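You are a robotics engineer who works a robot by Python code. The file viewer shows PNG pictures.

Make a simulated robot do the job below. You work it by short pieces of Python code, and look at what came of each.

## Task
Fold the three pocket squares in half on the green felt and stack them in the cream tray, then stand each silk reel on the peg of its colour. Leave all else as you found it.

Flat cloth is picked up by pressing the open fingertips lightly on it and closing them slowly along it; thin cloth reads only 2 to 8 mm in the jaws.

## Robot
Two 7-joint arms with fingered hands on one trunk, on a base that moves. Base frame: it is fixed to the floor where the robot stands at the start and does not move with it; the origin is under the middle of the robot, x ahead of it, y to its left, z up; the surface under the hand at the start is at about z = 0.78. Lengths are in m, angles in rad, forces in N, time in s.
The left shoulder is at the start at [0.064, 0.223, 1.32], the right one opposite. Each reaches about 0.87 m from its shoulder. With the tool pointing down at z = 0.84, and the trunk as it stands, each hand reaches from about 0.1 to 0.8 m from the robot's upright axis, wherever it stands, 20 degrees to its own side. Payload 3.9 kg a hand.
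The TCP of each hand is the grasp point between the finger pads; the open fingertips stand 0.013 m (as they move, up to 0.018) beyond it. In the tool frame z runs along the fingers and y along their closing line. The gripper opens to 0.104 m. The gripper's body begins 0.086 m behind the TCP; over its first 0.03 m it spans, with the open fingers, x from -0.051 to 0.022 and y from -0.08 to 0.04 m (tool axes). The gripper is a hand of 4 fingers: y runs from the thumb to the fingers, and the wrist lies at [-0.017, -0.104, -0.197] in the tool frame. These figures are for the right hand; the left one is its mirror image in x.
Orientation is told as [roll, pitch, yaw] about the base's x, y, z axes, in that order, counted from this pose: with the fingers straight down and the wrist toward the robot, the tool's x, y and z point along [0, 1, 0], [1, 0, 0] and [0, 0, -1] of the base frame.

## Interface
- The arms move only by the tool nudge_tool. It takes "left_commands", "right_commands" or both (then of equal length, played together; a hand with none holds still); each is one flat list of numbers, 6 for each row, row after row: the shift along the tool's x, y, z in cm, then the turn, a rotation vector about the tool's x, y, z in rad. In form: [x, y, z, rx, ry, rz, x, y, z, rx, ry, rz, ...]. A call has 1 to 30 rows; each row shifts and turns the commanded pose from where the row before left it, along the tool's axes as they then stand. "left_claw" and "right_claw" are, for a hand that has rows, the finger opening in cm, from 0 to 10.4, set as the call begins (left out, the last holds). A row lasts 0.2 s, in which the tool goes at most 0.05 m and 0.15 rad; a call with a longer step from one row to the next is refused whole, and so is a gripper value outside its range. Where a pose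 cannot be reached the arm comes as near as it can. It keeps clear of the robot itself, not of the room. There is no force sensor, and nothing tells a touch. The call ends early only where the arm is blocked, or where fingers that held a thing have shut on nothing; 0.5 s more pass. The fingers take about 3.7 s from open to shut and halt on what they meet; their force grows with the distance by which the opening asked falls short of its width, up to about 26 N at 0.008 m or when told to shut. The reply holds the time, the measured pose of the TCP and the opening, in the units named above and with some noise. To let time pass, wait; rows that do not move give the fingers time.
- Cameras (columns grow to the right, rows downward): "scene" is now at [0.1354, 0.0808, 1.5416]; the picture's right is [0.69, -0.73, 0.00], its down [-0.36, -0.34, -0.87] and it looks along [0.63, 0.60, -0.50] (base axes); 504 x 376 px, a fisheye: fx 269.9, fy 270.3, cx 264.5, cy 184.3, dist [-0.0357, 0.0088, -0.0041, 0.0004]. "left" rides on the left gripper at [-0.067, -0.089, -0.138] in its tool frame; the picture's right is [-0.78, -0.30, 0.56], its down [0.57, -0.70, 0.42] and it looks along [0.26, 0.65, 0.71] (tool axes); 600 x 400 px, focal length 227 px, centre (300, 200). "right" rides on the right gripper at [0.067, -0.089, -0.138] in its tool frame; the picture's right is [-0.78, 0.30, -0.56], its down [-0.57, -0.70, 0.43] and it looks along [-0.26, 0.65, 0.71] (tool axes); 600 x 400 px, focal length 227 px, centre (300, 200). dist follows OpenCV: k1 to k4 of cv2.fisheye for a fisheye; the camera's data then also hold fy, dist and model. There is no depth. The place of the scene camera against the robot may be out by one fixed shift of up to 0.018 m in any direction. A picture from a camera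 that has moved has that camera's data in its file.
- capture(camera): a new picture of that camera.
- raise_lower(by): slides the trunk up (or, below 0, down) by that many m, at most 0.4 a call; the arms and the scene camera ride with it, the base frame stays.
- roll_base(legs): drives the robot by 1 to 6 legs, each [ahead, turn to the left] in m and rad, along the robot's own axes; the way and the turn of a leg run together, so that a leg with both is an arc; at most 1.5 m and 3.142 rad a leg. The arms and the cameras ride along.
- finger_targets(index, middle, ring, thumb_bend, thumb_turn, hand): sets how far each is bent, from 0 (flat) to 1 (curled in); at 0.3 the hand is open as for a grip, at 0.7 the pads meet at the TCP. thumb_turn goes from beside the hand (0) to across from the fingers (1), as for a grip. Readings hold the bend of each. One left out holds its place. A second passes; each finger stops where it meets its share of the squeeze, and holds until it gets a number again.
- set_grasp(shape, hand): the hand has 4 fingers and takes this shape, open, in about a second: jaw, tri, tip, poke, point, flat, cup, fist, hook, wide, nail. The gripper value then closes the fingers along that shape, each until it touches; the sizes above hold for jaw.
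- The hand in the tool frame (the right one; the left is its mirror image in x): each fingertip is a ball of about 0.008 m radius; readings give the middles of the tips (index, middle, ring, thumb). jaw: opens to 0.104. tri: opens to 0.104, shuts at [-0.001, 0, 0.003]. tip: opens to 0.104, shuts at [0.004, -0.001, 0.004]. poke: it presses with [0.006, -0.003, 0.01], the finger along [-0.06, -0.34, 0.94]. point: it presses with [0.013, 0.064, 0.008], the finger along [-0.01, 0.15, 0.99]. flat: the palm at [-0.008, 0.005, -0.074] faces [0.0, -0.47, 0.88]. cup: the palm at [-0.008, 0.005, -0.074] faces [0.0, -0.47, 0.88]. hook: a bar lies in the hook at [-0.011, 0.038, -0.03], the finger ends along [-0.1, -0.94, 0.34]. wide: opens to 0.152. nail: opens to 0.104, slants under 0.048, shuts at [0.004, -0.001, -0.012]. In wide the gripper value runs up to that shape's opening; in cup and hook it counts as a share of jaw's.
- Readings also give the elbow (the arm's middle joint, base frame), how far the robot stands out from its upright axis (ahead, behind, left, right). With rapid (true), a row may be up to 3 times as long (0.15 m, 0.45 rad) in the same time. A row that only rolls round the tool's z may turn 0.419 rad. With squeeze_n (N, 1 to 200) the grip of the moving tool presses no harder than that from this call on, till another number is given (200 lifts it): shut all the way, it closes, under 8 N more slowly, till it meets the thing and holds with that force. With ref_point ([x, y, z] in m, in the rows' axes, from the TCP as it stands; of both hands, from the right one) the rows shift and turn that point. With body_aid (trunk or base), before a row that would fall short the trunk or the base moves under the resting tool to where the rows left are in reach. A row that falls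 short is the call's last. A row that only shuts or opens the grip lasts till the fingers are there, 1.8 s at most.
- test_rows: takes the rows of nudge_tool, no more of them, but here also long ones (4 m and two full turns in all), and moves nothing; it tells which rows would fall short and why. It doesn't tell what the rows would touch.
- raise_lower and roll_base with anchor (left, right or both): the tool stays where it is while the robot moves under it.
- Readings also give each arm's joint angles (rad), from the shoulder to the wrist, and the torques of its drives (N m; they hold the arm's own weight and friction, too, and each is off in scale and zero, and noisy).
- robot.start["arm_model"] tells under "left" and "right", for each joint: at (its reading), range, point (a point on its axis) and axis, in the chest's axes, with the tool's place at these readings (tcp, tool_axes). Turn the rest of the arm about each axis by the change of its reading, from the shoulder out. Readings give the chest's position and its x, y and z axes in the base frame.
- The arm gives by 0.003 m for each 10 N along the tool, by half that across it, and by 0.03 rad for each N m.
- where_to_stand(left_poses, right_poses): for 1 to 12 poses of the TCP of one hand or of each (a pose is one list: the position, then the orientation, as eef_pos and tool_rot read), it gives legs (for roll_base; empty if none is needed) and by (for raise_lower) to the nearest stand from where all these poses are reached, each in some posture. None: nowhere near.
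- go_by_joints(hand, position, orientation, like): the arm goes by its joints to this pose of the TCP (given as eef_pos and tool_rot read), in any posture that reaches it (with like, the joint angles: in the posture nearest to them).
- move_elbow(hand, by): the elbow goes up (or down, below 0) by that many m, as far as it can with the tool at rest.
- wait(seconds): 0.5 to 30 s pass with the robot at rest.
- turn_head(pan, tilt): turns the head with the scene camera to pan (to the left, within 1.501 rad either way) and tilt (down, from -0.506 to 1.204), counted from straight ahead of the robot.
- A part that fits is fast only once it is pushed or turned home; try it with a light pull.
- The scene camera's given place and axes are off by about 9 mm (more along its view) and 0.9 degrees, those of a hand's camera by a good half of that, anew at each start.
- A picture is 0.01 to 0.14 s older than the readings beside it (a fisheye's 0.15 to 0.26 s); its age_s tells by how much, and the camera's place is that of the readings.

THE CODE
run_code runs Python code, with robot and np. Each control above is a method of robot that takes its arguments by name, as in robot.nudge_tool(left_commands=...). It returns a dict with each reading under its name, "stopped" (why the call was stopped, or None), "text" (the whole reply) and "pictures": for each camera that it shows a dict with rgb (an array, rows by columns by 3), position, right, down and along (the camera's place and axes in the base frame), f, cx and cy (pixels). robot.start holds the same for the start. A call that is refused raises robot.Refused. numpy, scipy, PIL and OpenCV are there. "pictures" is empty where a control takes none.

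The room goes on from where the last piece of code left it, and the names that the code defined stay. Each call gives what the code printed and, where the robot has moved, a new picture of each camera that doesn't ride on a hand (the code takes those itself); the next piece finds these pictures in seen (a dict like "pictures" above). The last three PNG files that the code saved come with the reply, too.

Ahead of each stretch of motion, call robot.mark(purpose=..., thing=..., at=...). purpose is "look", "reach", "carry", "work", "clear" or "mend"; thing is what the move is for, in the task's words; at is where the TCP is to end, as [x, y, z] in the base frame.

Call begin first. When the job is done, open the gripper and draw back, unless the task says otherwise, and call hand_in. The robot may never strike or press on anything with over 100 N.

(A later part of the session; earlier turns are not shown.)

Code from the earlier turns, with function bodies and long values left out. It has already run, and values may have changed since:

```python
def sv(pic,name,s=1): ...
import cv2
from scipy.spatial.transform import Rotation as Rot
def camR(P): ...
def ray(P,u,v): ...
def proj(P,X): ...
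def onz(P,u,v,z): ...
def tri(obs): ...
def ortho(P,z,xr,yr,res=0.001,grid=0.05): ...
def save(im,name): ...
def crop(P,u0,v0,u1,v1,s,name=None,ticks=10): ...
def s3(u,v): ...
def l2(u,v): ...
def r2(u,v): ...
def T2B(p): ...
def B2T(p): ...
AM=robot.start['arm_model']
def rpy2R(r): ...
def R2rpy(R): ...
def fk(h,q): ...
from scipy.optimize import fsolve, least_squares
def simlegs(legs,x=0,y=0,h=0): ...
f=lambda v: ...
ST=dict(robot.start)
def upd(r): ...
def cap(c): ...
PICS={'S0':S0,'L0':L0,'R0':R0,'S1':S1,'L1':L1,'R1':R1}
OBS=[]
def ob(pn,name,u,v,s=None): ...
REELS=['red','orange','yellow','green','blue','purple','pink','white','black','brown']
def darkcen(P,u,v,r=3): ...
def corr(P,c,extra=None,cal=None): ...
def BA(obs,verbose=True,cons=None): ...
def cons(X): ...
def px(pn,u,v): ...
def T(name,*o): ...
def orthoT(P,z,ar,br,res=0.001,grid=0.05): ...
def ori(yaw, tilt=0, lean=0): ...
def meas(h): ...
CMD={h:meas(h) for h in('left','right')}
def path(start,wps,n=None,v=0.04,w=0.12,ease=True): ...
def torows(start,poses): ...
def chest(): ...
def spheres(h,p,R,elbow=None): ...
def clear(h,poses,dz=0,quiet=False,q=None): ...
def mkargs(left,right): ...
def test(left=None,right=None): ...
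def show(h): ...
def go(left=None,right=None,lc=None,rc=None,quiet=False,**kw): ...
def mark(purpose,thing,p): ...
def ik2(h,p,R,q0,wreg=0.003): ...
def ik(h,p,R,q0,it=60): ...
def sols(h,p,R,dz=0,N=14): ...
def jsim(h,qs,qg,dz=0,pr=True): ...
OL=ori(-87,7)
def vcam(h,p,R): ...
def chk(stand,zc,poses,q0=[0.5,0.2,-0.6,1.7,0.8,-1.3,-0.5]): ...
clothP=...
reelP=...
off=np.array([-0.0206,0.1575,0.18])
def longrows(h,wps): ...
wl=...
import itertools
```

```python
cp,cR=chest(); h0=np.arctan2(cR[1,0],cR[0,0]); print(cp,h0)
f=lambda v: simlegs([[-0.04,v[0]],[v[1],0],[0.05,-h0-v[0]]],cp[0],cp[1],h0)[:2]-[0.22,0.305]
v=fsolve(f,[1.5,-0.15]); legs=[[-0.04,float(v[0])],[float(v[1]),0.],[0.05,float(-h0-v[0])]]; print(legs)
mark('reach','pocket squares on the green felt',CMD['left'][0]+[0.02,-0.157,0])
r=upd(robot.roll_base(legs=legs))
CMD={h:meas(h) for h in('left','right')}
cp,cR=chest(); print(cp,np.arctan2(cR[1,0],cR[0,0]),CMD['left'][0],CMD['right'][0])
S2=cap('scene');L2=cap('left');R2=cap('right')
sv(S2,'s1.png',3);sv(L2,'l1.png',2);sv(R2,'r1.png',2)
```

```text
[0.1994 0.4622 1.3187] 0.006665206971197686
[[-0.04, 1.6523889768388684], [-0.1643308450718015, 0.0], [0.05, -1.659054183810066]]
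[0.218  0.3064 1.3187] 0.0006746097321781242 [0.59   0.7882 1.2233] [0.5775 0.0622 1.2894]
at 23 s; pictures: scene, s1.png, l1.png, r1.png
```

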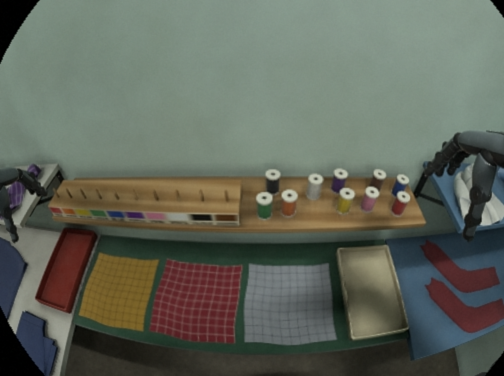

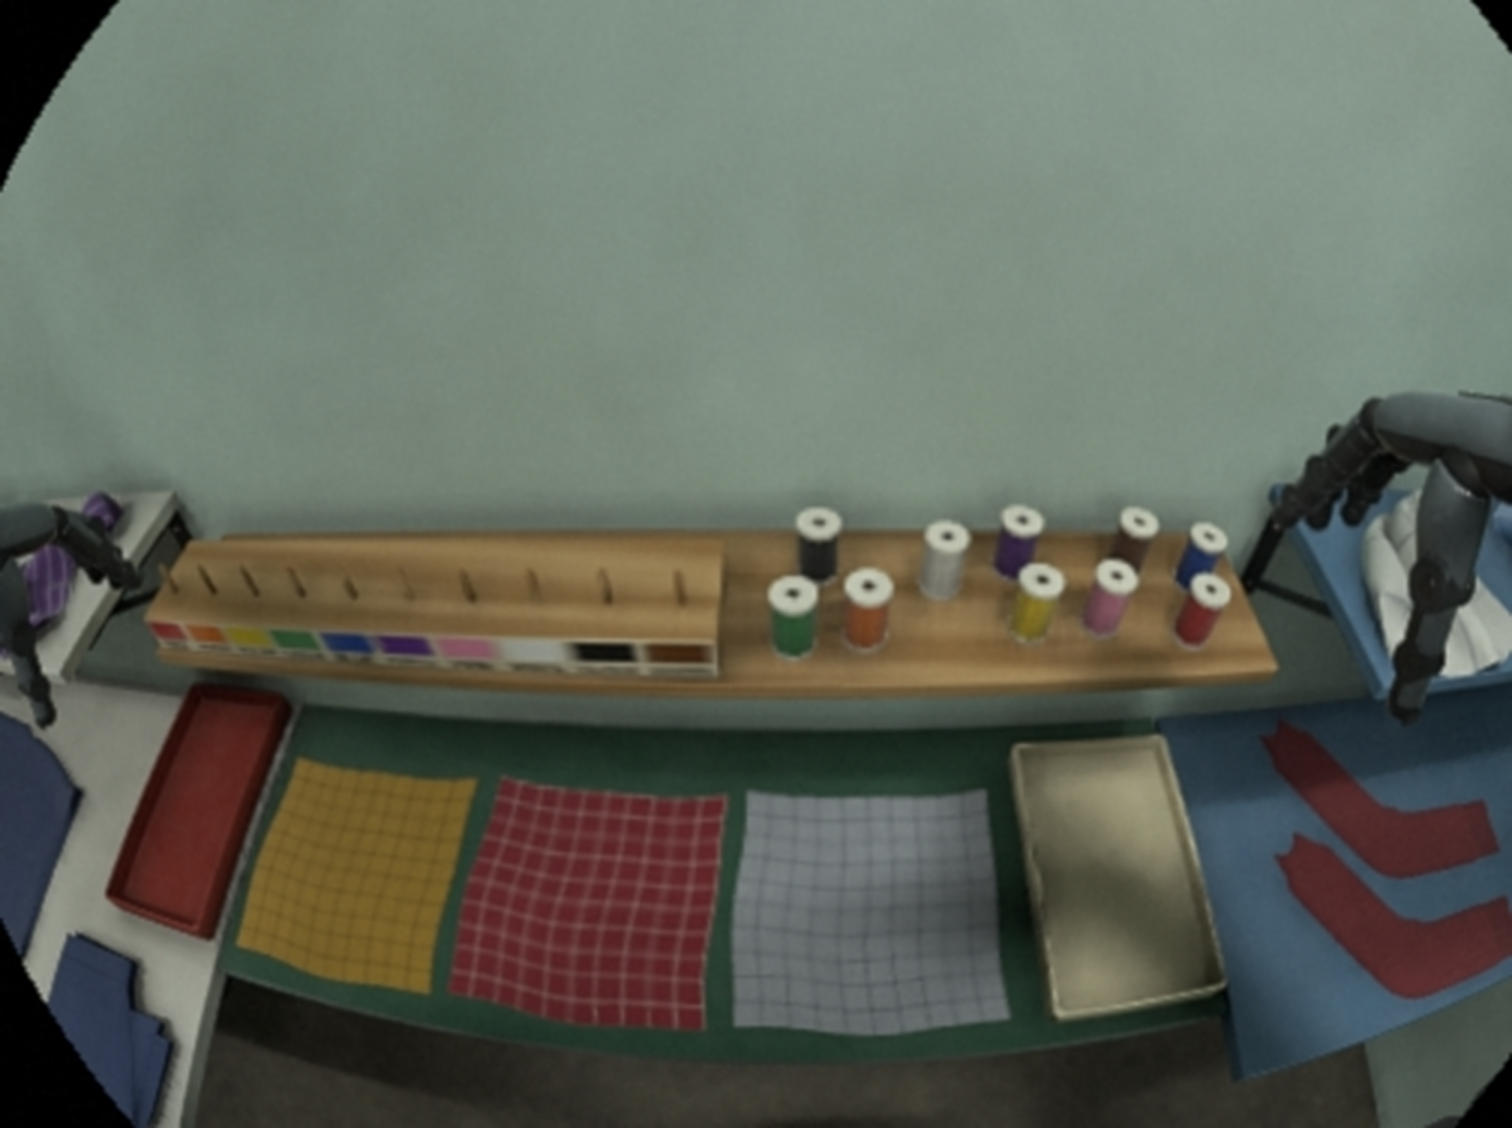

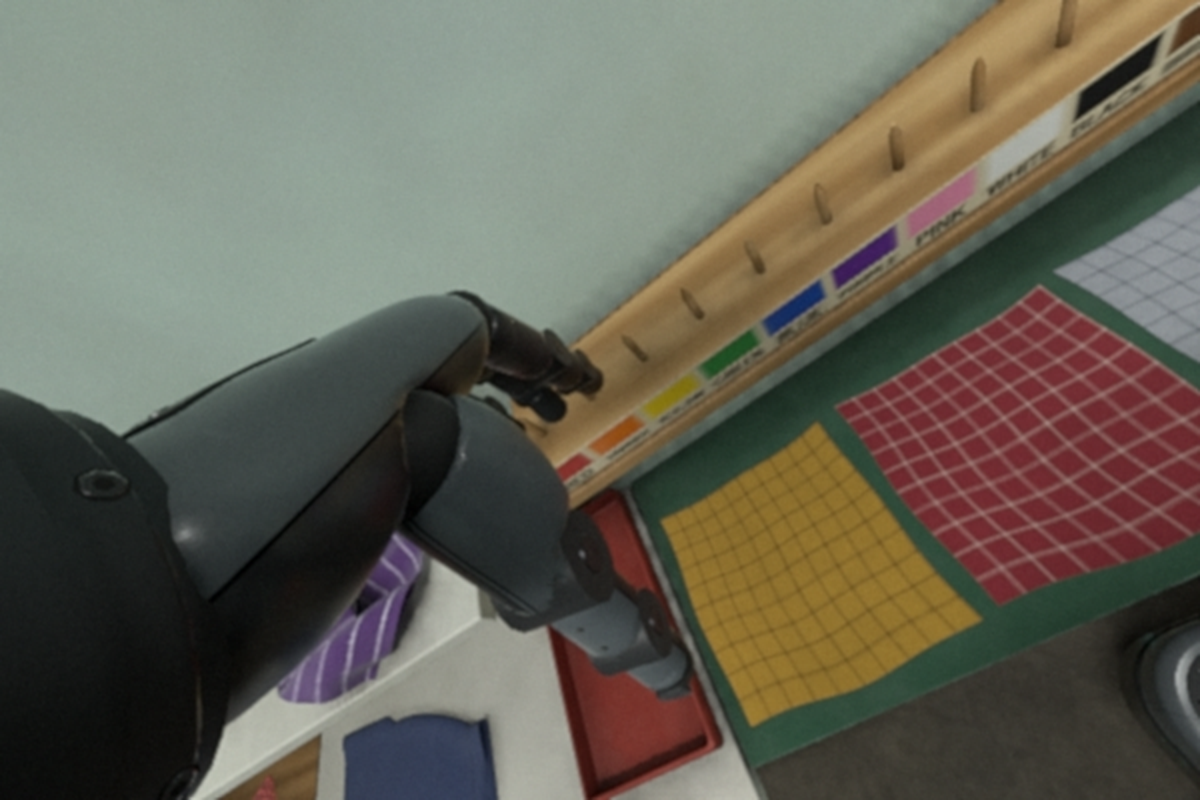

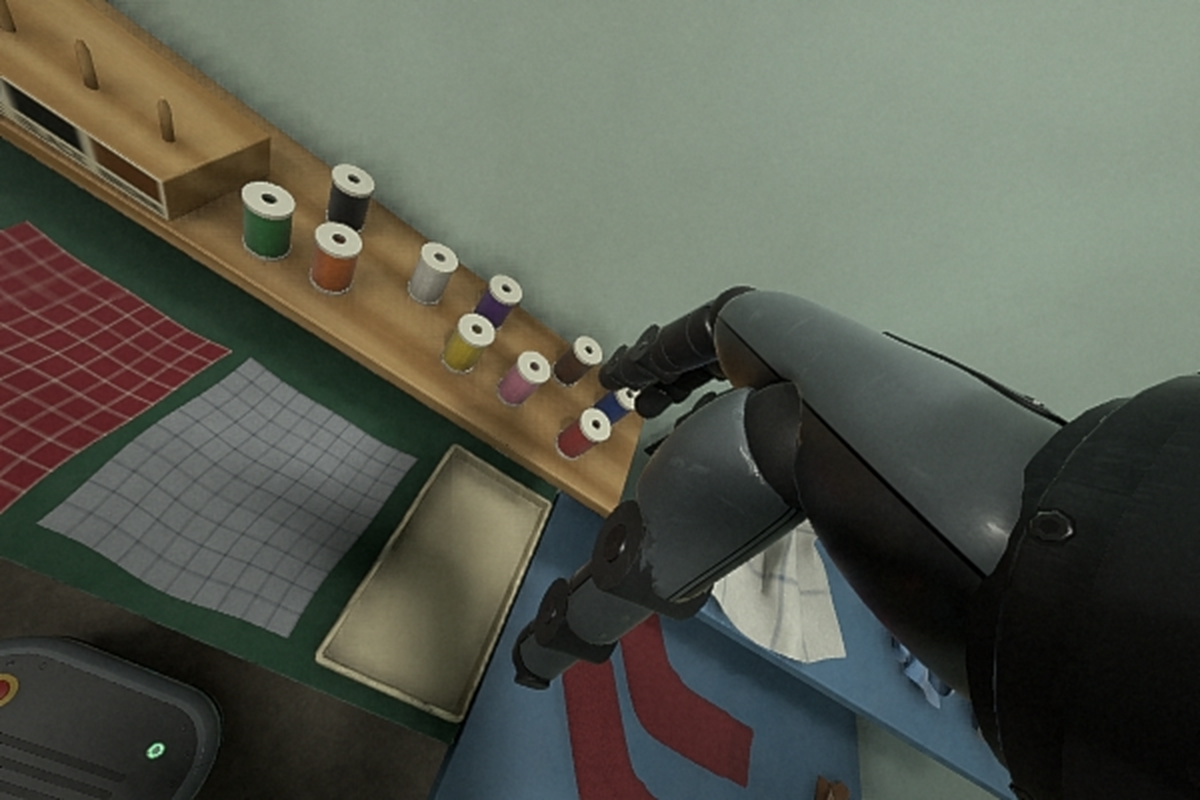

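```python
PICS.update(S2=S2,L2=L2,R2=R2); n0=len(OBS)
for k,uv in {'grey FR':(987,790),'grey NR':(1009,1019),'grey FL':(746,791),'grey NL':(734,1026),'red FR':(728,795),'red NR':(705,1029),'red NL':(451,991),'red FL':(500,777),'yel FR':(477,779),'yel NR':(431,992),'yel NL':(237,945),'yel FL':(297,758),
 'red':(1211,587),'blue':(1208,536),'brown':(1138,521),'pink':(1116,574),'yellow':(1042,578),'purple':(1021,520),'white':(947,536),'orange':(869,585),'green':(793,593),'black':(819,522)}.items(): ob('S2',k,*uv)
for k,uv in {'grey FL':(1053,271),'red FR':(1040,284),'red FL':(834,407),'red NL':(1001,605),'yel FR':(817,422),'yel NR':(983,620),'yel NL':(752,727),'yel FL':(660,521)}.items(): ob('L2',k,*uv)
for k,uv in {'grey FR':(417,459),'grey NR':(287,637),'grey FL':(250,358),'grey NL':(37,522),'red FR':(232,351),'red FL':(27,222),'red':(596,424),'brown':(588,350),'pink':(535,366),'yellow':(477,329),'purple':(506,289),'white':(440,257),'orange':(339,239),'green':(269,198),'black':(353,179)}.items(): ob('R2',k,*uv)
for i in range(n0,len(OBS)):
    pn,k,u,v=OBS[i]
    if k in REELS:
        u2,v2=darkcen(PICS[pn],u,v,4 if pn[0]=='R' else 2)
        if np.hypot(u2-u,v2-v)<1.2: OBS[i]=(pn,k,u2,v2)
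cal,EX,XX=BA(OBS,cons=cons); CAL=cal
C={pn:corr(PICS[pn],pn[0],EX[pn]) for pn in PICS}
pl=path(CMD['left'],[([0.575,0.72,1.06],ori(-25,2)),([0.60,0.48,0.97],ori(-66,6)),([0.62,0.19,1.02],ori(-85,9))],n=22)
pr=path(CMD['right'],[([0.60,-0.08,1.25],ori(-36,0)),([0.52,-0.36,1.08],ori(-60,0))],n=len(pl))
clear('left',pl);clear('right',pr);test(pl,pr)
```

```text
S [-0.0119  0.003   0.0022 -0.0115 -0.006  -0.0065]
L [ 0.0027 -0.0009  0.0006  0.0118  0.0005  0.0041]
R [ 0.0016  0.0003 -0.0012  0.0161 -0.0071 -0.0011]
L0 [-0.0003 -0.      0.0012 -0.0003 -0.0011  0.0003] rms 0.48 max 0.84 yel FL
L1 [-0.0001 -0.0003 -0.0003 -0.0003  0.0004  0.0007] rms 0.24 max 0.35 red FL
L2 [ 0.0006 -0.     -0.0012  0.0005  0.0001 -0.002 ] rms 0.23 max 0.34 red FL
R0 [-0.0007  0.     -0.0006 -0.0011  0.0015 -0.0002] rms 0.19 max 0.48 grey FR
R1 [-0.0002  0.0002 -0.0007 -0.0011  0.0012  0.0022] rms 0.23 max 0.53 red NL
R2 [ 0.0009 -0.0002  0.0019  0.0053 -0.0031 -0.0008] rms 0.26 max 0.61 red FL
S0 [ 0.0003  0.      0.0002  0.0007 -0.001  -0.0005] rms 0.51 max 1.25 red NR
S1 [ 0.0004  0.0007 -0.0005 -0.      0.0007  0.0019] rms 0.40 max 0.97 grey NR
S2 [-0.0008 -0.0004  0.0003 -0.0002  0.0009 -0.0009] rms 0.33 max 0.87 red NL
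black [0.8181 0.3047 1.1203] [0.0028 0.0027 0.0028]
blue [ 0.8075 -0.0095  1.1199] [0.003  0.0028 0.0028]
brown [0.8242 0.05   1.12  ] [0.003  0.0027 0.0028]
green [0.7459 0.323  1.1202] [0.0026 0.0026 0.0028]
grey FL [0.7878 0.3712 0.7777] [0.0032 0.0027 0.0032]
grey FR [0.7865 0.1206 0.7784] [0.0035 0.0027 0.0033]
grey NL [0.5364 0.3734 0.7779] [0.0028 0.0025 0.0032]
grey NR [0.5353 0.1238 0.7777] [0.0029 0.0025 0.0032]
orange [0.753  0.2717 1.1203] [0.0026 0.0026 0.0028]
pink [0.7637 0.0884 1.1202] [0.0027 0.0026 0.0028]
purple [0.8234 0.1496 1.1203] [0.0028 0.0027 0.0028]
red [0.7494 0.0119 1.1199] [0.0028 0.0027 0.0028]
red FL [0.7893 0.6395 0.7775] [0.0032 0.0029 0.0033]
red FR [0.7825 0.39   0.778 ] [0.0032 0.0027 0.0032]
red NL [0.5375 0.6477 0.777 ] [0.0028 0.0026 0.0032]
red NR [0.5309 0.3993 0.7784] [0.0028 0.0025 0.0033]
white [0.8037 0.2111 1.1204] [0.0027 0.0026 0.0028]
yel FL [0.7836 0.917  0.7776] [0.0033 0.0035 0.0033]
yel FR [0.7843 0.6678 0.7781] [0.0032 0.0029 0.0033]
yel NL [0.531  0.916  0.7776] [0.003  0.0031 0.0033]
yel NR [0.5332 0.6675 0.7782] [0.0028 0.0026 0.0032]
yellow [0.7595 0.1476 1.1204] [0.0027 0.0026 0.0028]
left clear (0.047, 18, 'kn', 'shelf') ik err 0.0001 q [ 0.42  0.24 -0.9   2.11  0.57 -1.43 -0.27] elbow [0.431 0.565 1.066]
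right clear (0.057, 16, 'kn', 'bcloth') ik err 0.0000 q [ 1.27  2.44 -1.86  1.81 -1.76  0.63 -2.25] elbow [ 0.18  -0.151  1.439]
every row is in reach
left fingertips at the last pose, as now bent (base frame): [[0.561, 0.28, 1.017], [0.583, 0.287, 1.019], [0.605, 0.295, 1.027], [0.532, 0.396, 1.019]]
right fingertips at the last pose, as now bent (base frame): [[0.643, -0.251, 1.078], [0.628, -0.268, 1.077], [0.611, -0.285, 1.081], [0.551, -0.175, 1.08]]
at 23 s; pictures: scene
```

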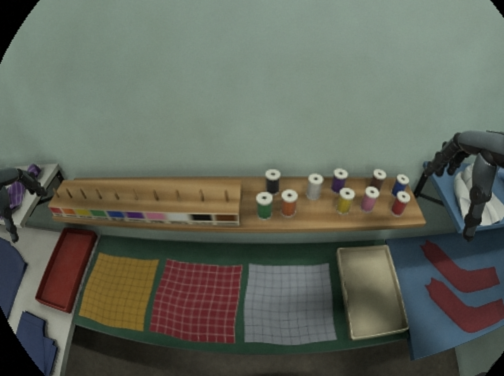

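```python
mark('reach','grey pocket square',[0.62,0.19,0.85])
go(pl,pr,lc=3.8)
print(ST['left_fingertips'],ST['left_bend'],ST['left_joint angles'],ST['left_elbow'],ST['chest position'])
z0=ST['chest position'][2]
r=upd(robot.raise_lower(by=-0.17))
dz=ST['chest position'][2]-z0
for h in CMD: CMD[h]=(CMD[h][0]+[0,0,dz],CMD[h][1]); show(h)
L3=cap('left'); S3=cap('scene'); sv(L3,'l1.png',2); sv(S3,'s1.png',3)
```

```text
left t 28.3 pos [0.6199 0.1895 1.0201] err [-0.0001 -0.0005  0.0001] rot [ 0.002 -0.    -0.004] w 0.0372 tq [9.29, -4.08, 3.53, 6.79, -0.77, 0.8, 0.13]
right t 28.3 pos [ 0.5185 -0.3603  1.0804] err [-0.0015 -0.0003  0.0004] rot [ 0.002 -0.002 -0.   ] w 0.1036 tq [2.65, 6.59, 7.9, -3.85, 0.35, -0.35, -0.02]
[[-0.0086, 0.027, 0.0044], [0.0109, 0.0266, 0.0039], [0.032, 0.0269, 0.0005], [-0.0002, -0.0287, 0.0033]] [0.55, 0.55, 0.55, 0.56, 1.0] [0.403, 0.215, -0.887, 2.11, 0.552, -1.443, -0.283] [0.2711, 0.648, 1.0621] [0.1333, 0.3513, 1.3186]
left t 31.0 pos [0.6198 0.1895 0.8512] err [-0.0002 -0.0005  0.0006] rot [ 0.001 -0.001 -0.007] w 0.0372 tq [9.25, -4.23, 2.38, 6.59, -0.95, 0.84, 0.01]
right t 31.0 pos [ 0.519  -0.3609  0.9112] err [-0.001  -0.0009  0.0006] rot [-0.    -0.002 -0.   ] w 0.1036 tq [2.19, 5.25, 7.58, -4.44, 0.36, -0.53, -0.04]
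at 31 s; pictures: scene, l1.png, s1.png
```

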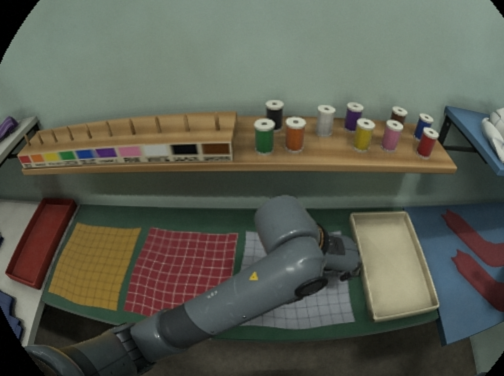

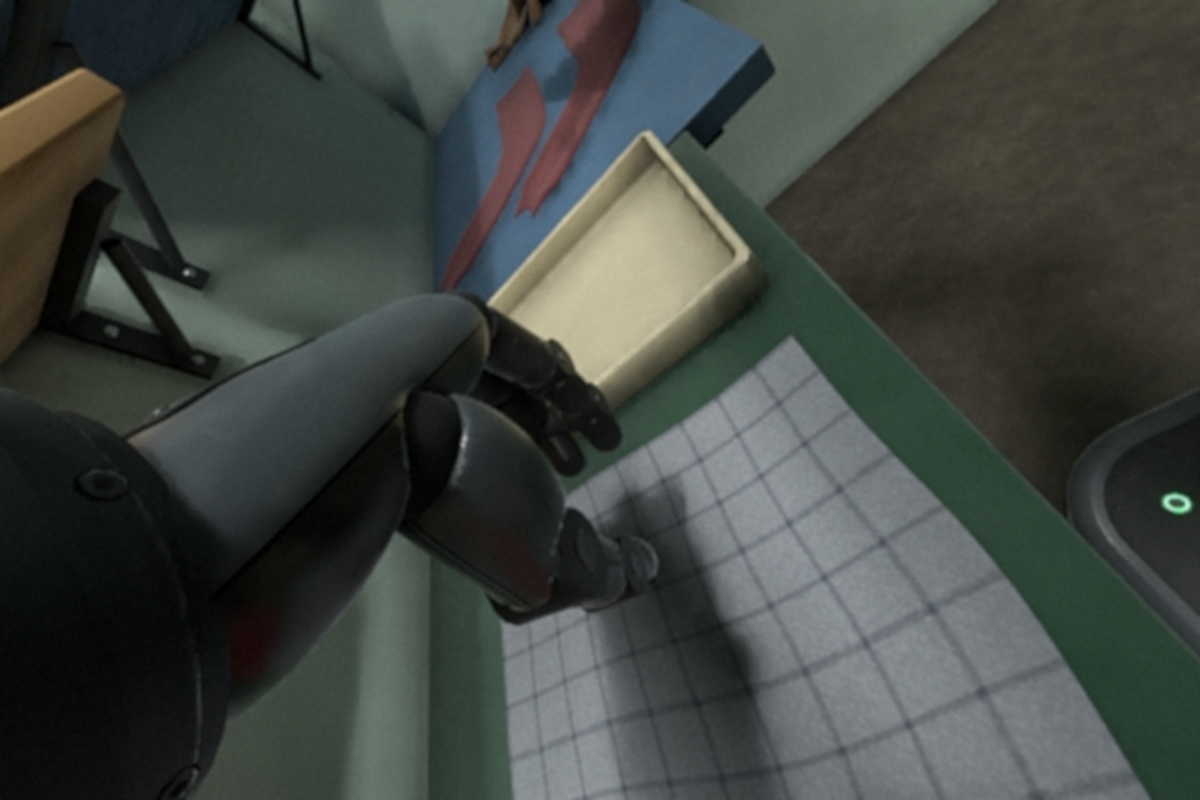

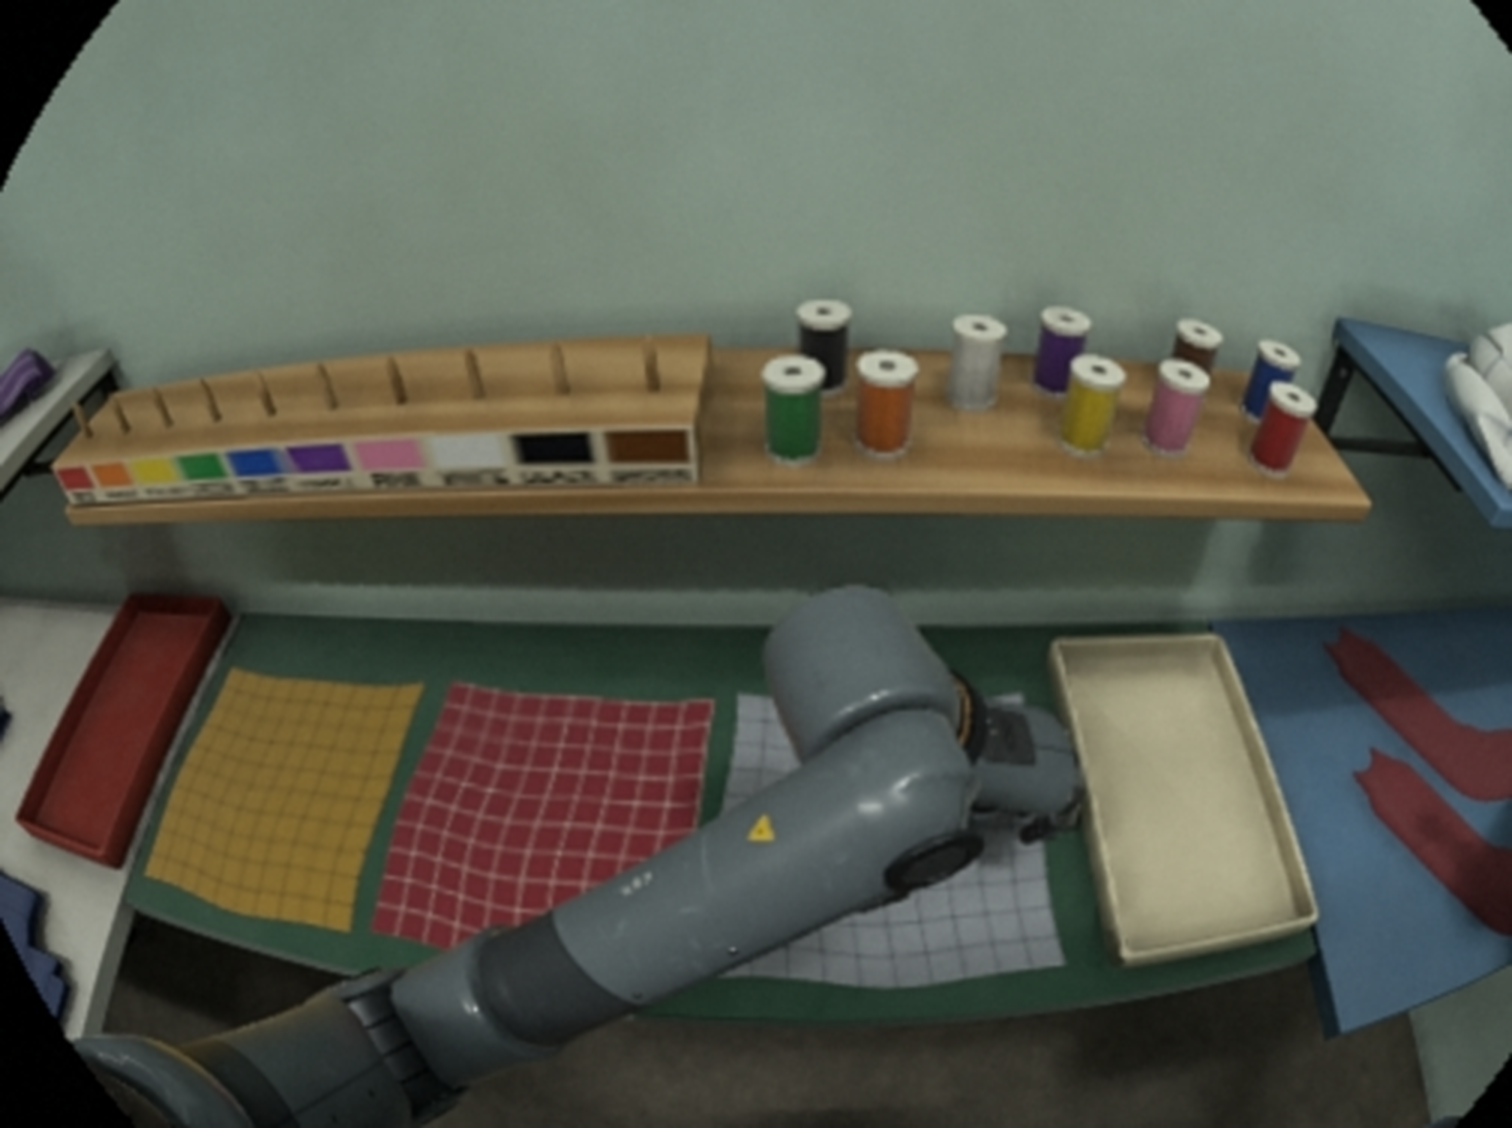

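```python
ZF=0.778
PICS.update(L3=L3,S3=S3)
cL=corr(L3,'L'); cS=corr(S3,'S')
save(np.hstack([orthoT(cL,ZF,(0.48,0.85),(-0.12,0.40),0.0007),orthoT(C['S2'],ZF,(0.48,0.85),(-0.12,0.40),0.0007)]),'o.png')
cp,cR=chest(); p,R,P,A=fk('left',ST['left_joint angles']); W=cp+cR@P[5]; ax=cR@A[5]; print('wrist',W,ax,cp+cR@p, 'j7pt',cp+cR@P[6])
im=cv2.resize(S3['rgb'],None,fx=3,fy=3,interpolation=cv2.INTER_CUBIC)
def dot(im,P,X,s,col=(255,0,0),r=2):
    uv=proj(P,T2B(np.atleast_2d(X)))
    for u,v in uv: cv2.circle(im,(int(round((u+.5)*s-.5)),int(round((v+.5)*s-.5))),r,col,-1)
def circ(c,ax,r,n=40):
    ax=np.array(ax,float); e1=np.cross(ax,[0.3,0.5,0.8]);e1/=np.linalg.norm(e1);e2=np.cross(ax,e1); t=np.linspace(0,2*np.pi,n)[:,None]
    return np.array(c)+r*(np.cos(t)*e1+np.sin(t)*e2)
for d,col in ((-.06,(255,0,0)),(-.04,(255,255,0)),(0,(0,255,0)),(.04,(0,255,255)),(.06,(255,0,255))): dot(im,cS,circ(W+ax*d,ax,0.035),3,col)
save(im[450:1100,500:1300],'c.png')
im=cv2.resize(L3['rgb'],None,fx=3,fy=3,interpolation=cv2.INTER_CUBIC)
p,R=meas('left'); dot(im,cL,p+np.array(ST['left_fingertips'])@R.T,3); dot(im,L3,p+np.array(ST['left_fingertips'])@R.T,3,(0,255,0)); save(cv2.resize(im[450:1000,650:1150],None,fx=2,fy=2),'c2.png')
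```

```text
wrist [0.5964 0.2944 1.0468] [-0.9499 -0.3118  0.0224] [0.6197 0.1889 0.8515] j7pt [0.6062 0.2615 1.0039]
at 31 s; pictures: o.png, c.png, c2.png
```

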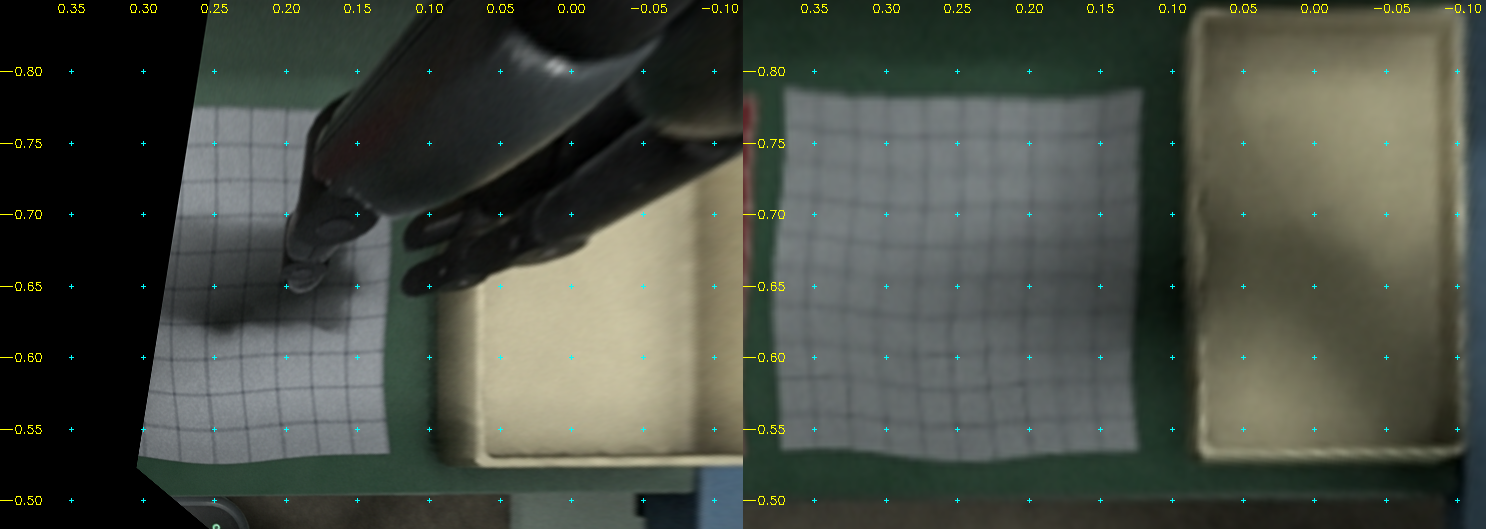

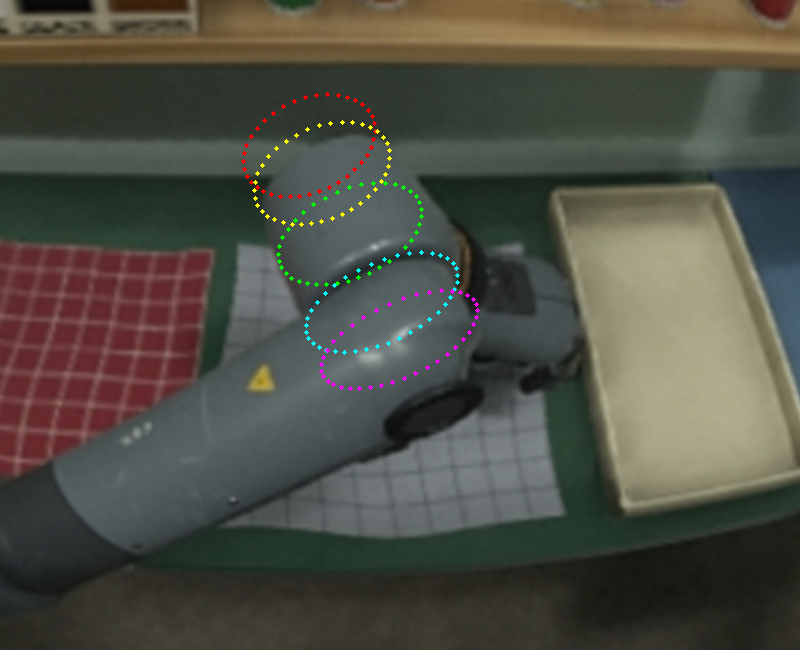

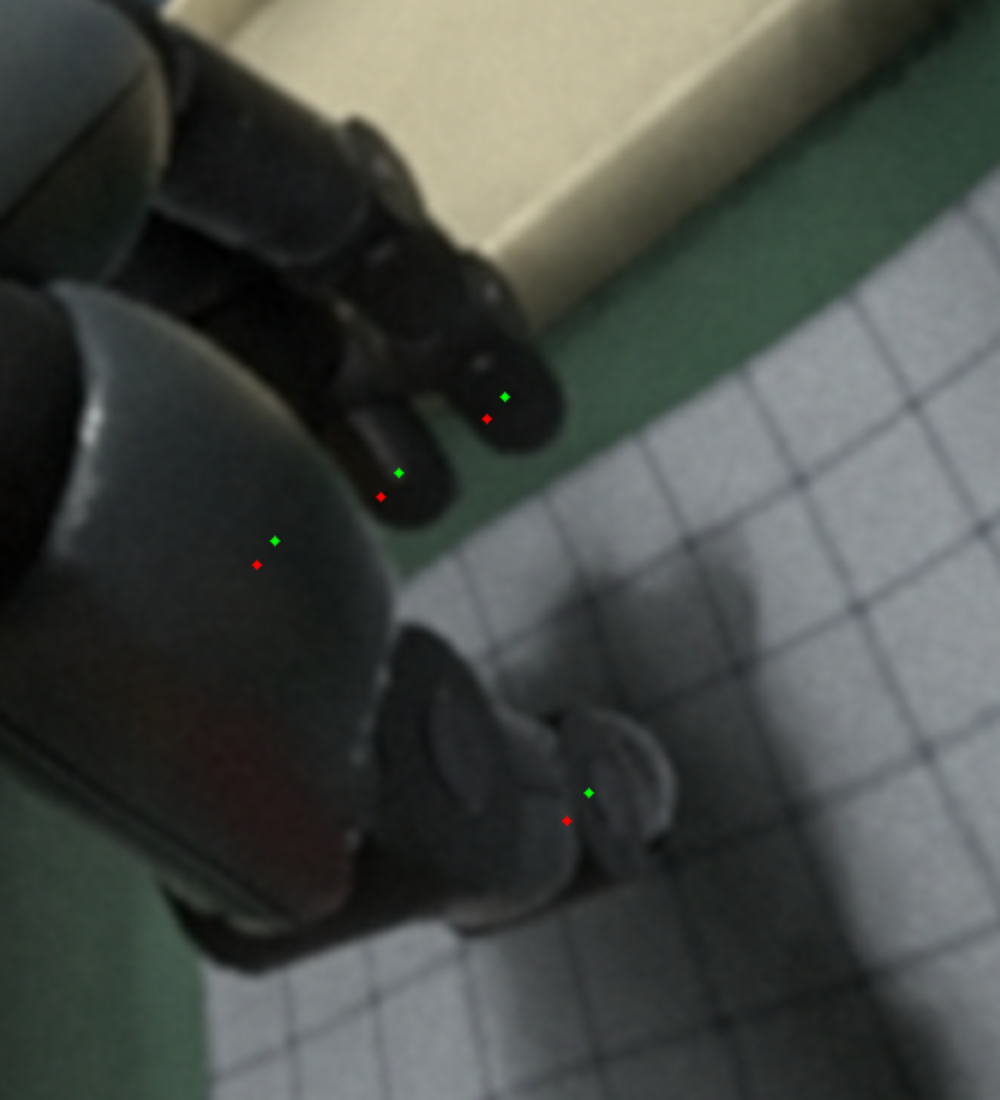

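```python
OP=ori(-88,6,1.5)
def tipz():
    p,R=meas('left'); return (p+np.array(ST['left_fingertips'])@R.T)[:,2]
def force(tq0):
    cp,cR=chest(); p,R,P,A=fk('left',ST['left_joint angles']); J=np.cross(A,p-P)
    return cR@np.linalg.lstsq(J,-(np.array(ST['left_joint torques'])-tq0),rcond=None)[0]
def st(): print('   tips',np.array(ST['left_fingertips'])[[0,1,3]].round(4).tolist(),'z',tipz(),'bend',ST['left_bend'])
mark('reach','grey pocket square',[0.656,0.159,0.79])
pl=path(CMD['left'],[([0.654,0.161,0.815],OP),([0.656,0.159,0.797],OP)],v=0.018,w=0.05)
clear('left',pl); go(pl); st(); tq0=np.array(ST['left_joint torques'])
for z in (0.794,0.7915):
    go([(np.array([0.656,0.159,z]),OP)]); st(); print('   F',force(tq0))
L4=cap('left'); crop(L4,200,130,420,340,5,'c.png',0);
```

```text
left clear (0.028, 4, 'wrist', 'shelf') ik err 0.0000 q [ 0.47  0.15 -0.88  1.82  0.67 -1.29 -0.42] elbow [0.443 0.538 0.9  ]
left t 32.7 pos [0.6563 0.1585 0.7966] err [ 0.0003 -0.0005 -0.0004] rot [-0.001  0.002 -0.003] w 0.0372 tq [11.52, -4.59, 4.0, 6.7, -0.82, 0.77, 0.12]
   tips [[-0.0086, 0.027, 0.0044], [0.0109, 0.0266, 0.0039], [-0.0002, -0.0287, 0.0033]] z [0.7922 0.7947 0.8003 0.7924] bend [0.55, 0.55, 0.55, 0.56, 1.0]
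left t 33.2 pos [0.656  0.158  0.7937] err [-0.     -0.001  -0.0003] rot [ 0.001  0.002 -0.003] w 0.0372 tq [11.38, -4.39, 4.29, 6.98, -0.85, 0.78, 0.1]
   tips [[-0.0086, 0.027, 0.0044], [0.0109, 0.0266, 0.0039], [-0.0002, -0.0287, 0.0033]] z [0.7892 0.7917 0.7974 0.7896] bend [0.55, 0.55, 0.55, 0.56, 1.0]
   F [ 0.5309 -1.1493 -0.9214]
left t 33.9 pos [0.6559 0.1586 0.793 ] err [-0.0001 -0.0004  0.0015] rot [-0.     0.004 -0.003] w 0.0372 tq [11.44, -3.23, 3.19, 5.59, -0.65, 0.33, 0.13]
   tips [[-0.0086, 0.027, 0.0044], [0.0109, 0.0266, 0.0039], [-0.0001, -0.0269, 0.0026]] z [0.7885 0.7911 0.7968 0.7896] bend [0.55, 0.55, 0.55, 0.56, 1.0]
   F [-0.3553 -0.947   2.134 ]
at 34 s; pictures: scene, c.png
```

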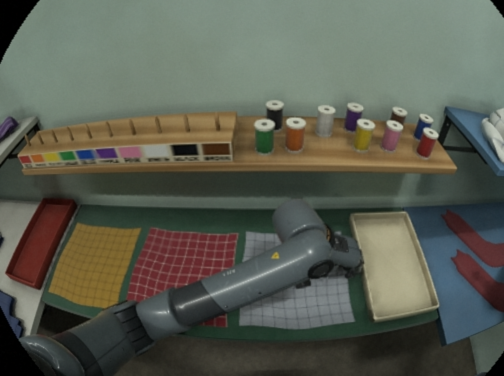

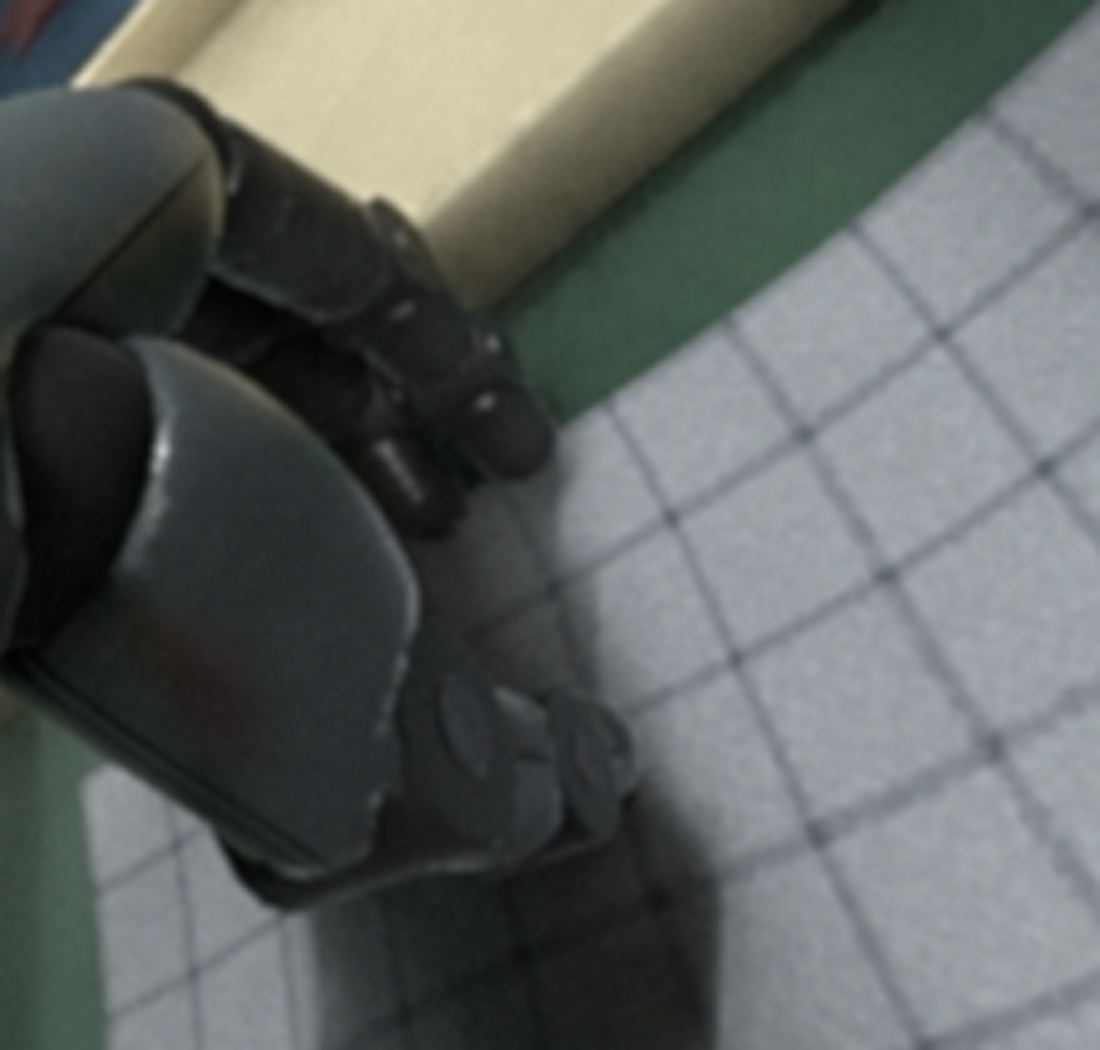

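```python
OP=ori(-88,6,0)
go([(np.array([0.656,0.159,0.790]),OP)]); st(); print('   F',force(tq0))
mark('work','grey pocket square',[0.656,0.159,0.79])
go([CMD['left']],lc=0); st(); print('   F',force(tq0))
L5=cap('left'); sv(L5,'l1.png',2); crop(L5,200,130,420,340,5,'c.png',0);
```

```text
left t 34.6 pos [0.6559 0.1583 0.7923] err [-0.0001 -0.0007  0.0023] rot [-0.003  0.003 -0.   ] w 0.0384 tq [9.16, -2.16, 2.98, 4.74, -0.59, -0.01, 0.01]
   tips [[-0.0086, 0.027, 0.0044], [0.0109, 0.0266, 0.0039], [0.0003, -0.0282, 0.0029]] z [0.7872 0.7898 0.7954 0.7893] bend [0.56, 0.55, 0.55, 0.55, 1.0]
   F [ 0.8892 -2.9106  4.4873]
left t 37.2 pos [0.6553 0.1581 0.7916] err [-0.0007 -0.0009  0.0016] rot [-0.003  0.003 -0.   ] w 0.0 tq [10.66, -2.18, 2.92, 5.07, -0.82, -0.14, 0.0]
   tips [[-0.0083, 0.0178, 0.0033], [0.0122, -0.005, 0.002], [-0.0022, 0.0106, -0.0019]] z [0.7875 0.7909 0.7954 0.7933] bend [0.64, 0.74, 0.71, 0.7, 1.0]
   F [ 0.3002 -3.0311  2.9664]
at 37 s; pictures: scene, l1.png, c.png
```

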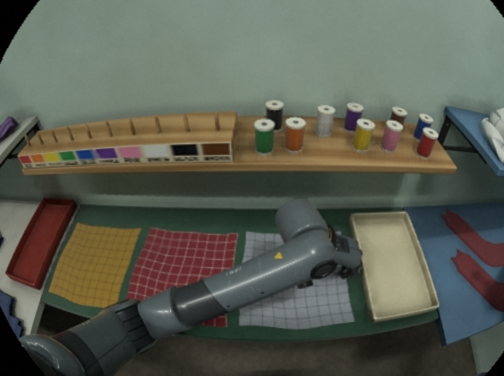

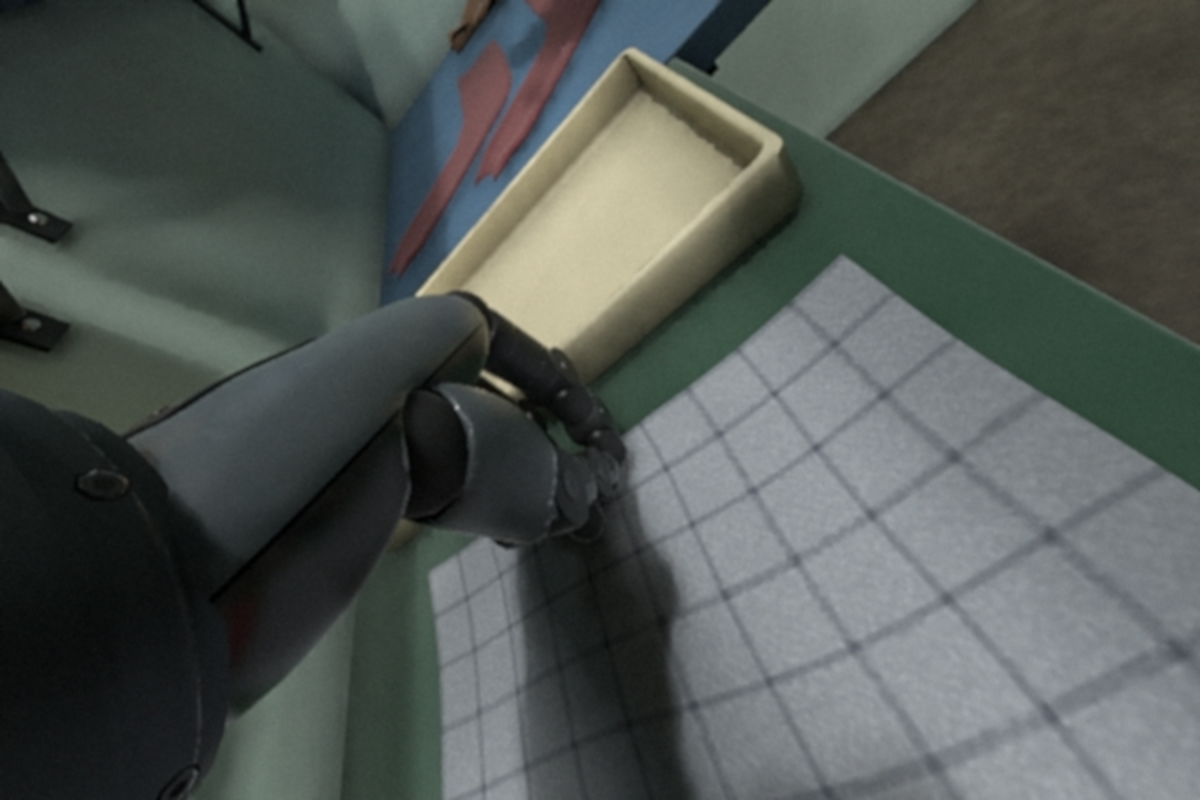

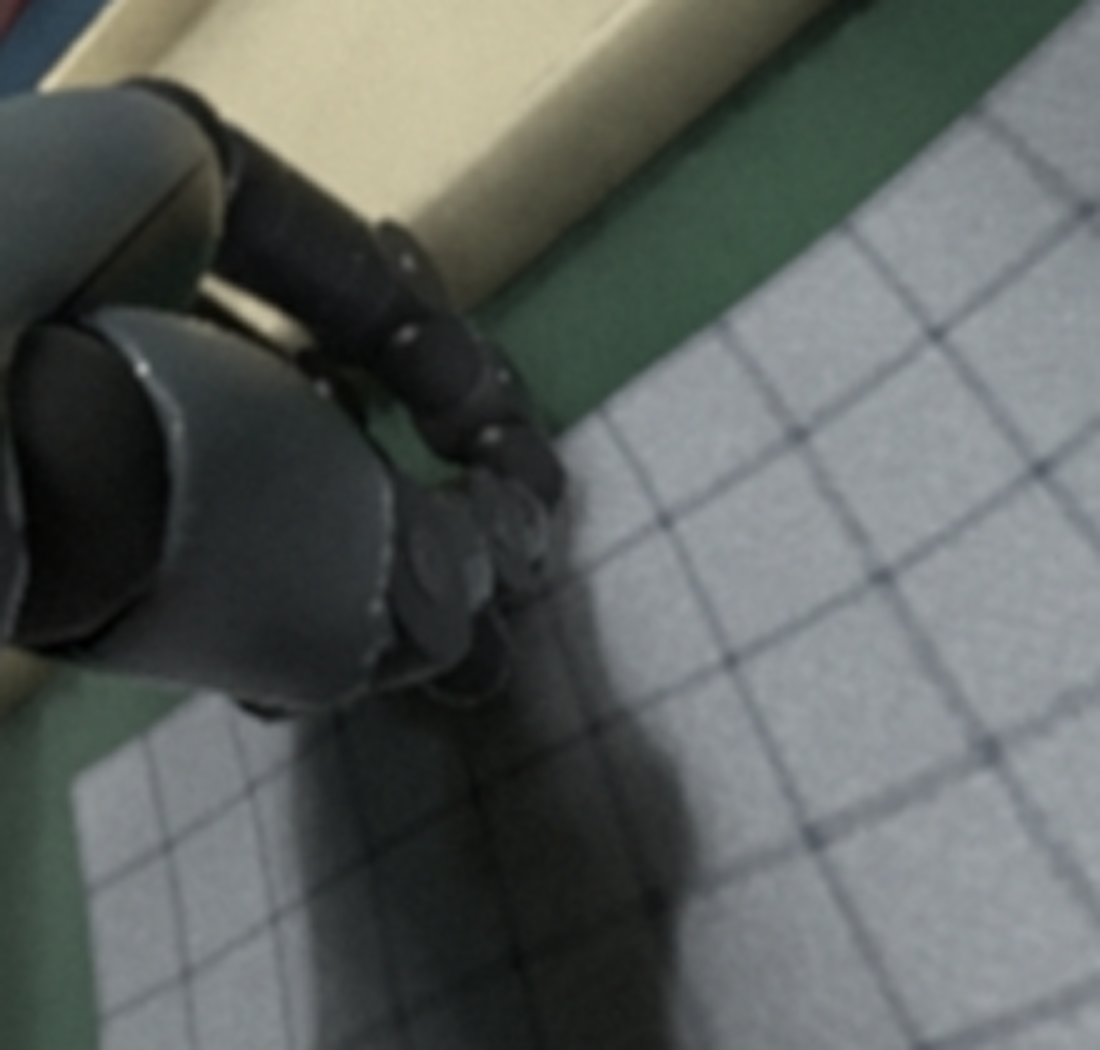

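```python
go(path(CMD['left'],[([0.656,0.162,0.812],ori(-88,8,0))],n=3)); st()
L6=cap('left'); sv(L6,'l1.png',2); crop(L6,200,130,420,340,5,'c.png',0);
```

```text
left t 38.3 pos [0.6564 0.1619 0.8122] err [ 0.0004 -0.0001  0.0002] rot [-0.002 -0.002 -0.001] w 0.002 tq [11.98, -4.46, 4.14, 6.6, -0.78, 0.66, 0.09]
   tips [[-0.0083, 0.0178, 0.0033], [0.0111, -0.0044, -0.0003], [-0.002, 0.0091, -0.0038]] z [0.8079 0.814  0.817  0.8158] bend [0.63, 0.74, 0.71, 0.74, 1.0]
at 38 s; pictures: scene, l1.png, c.png
```

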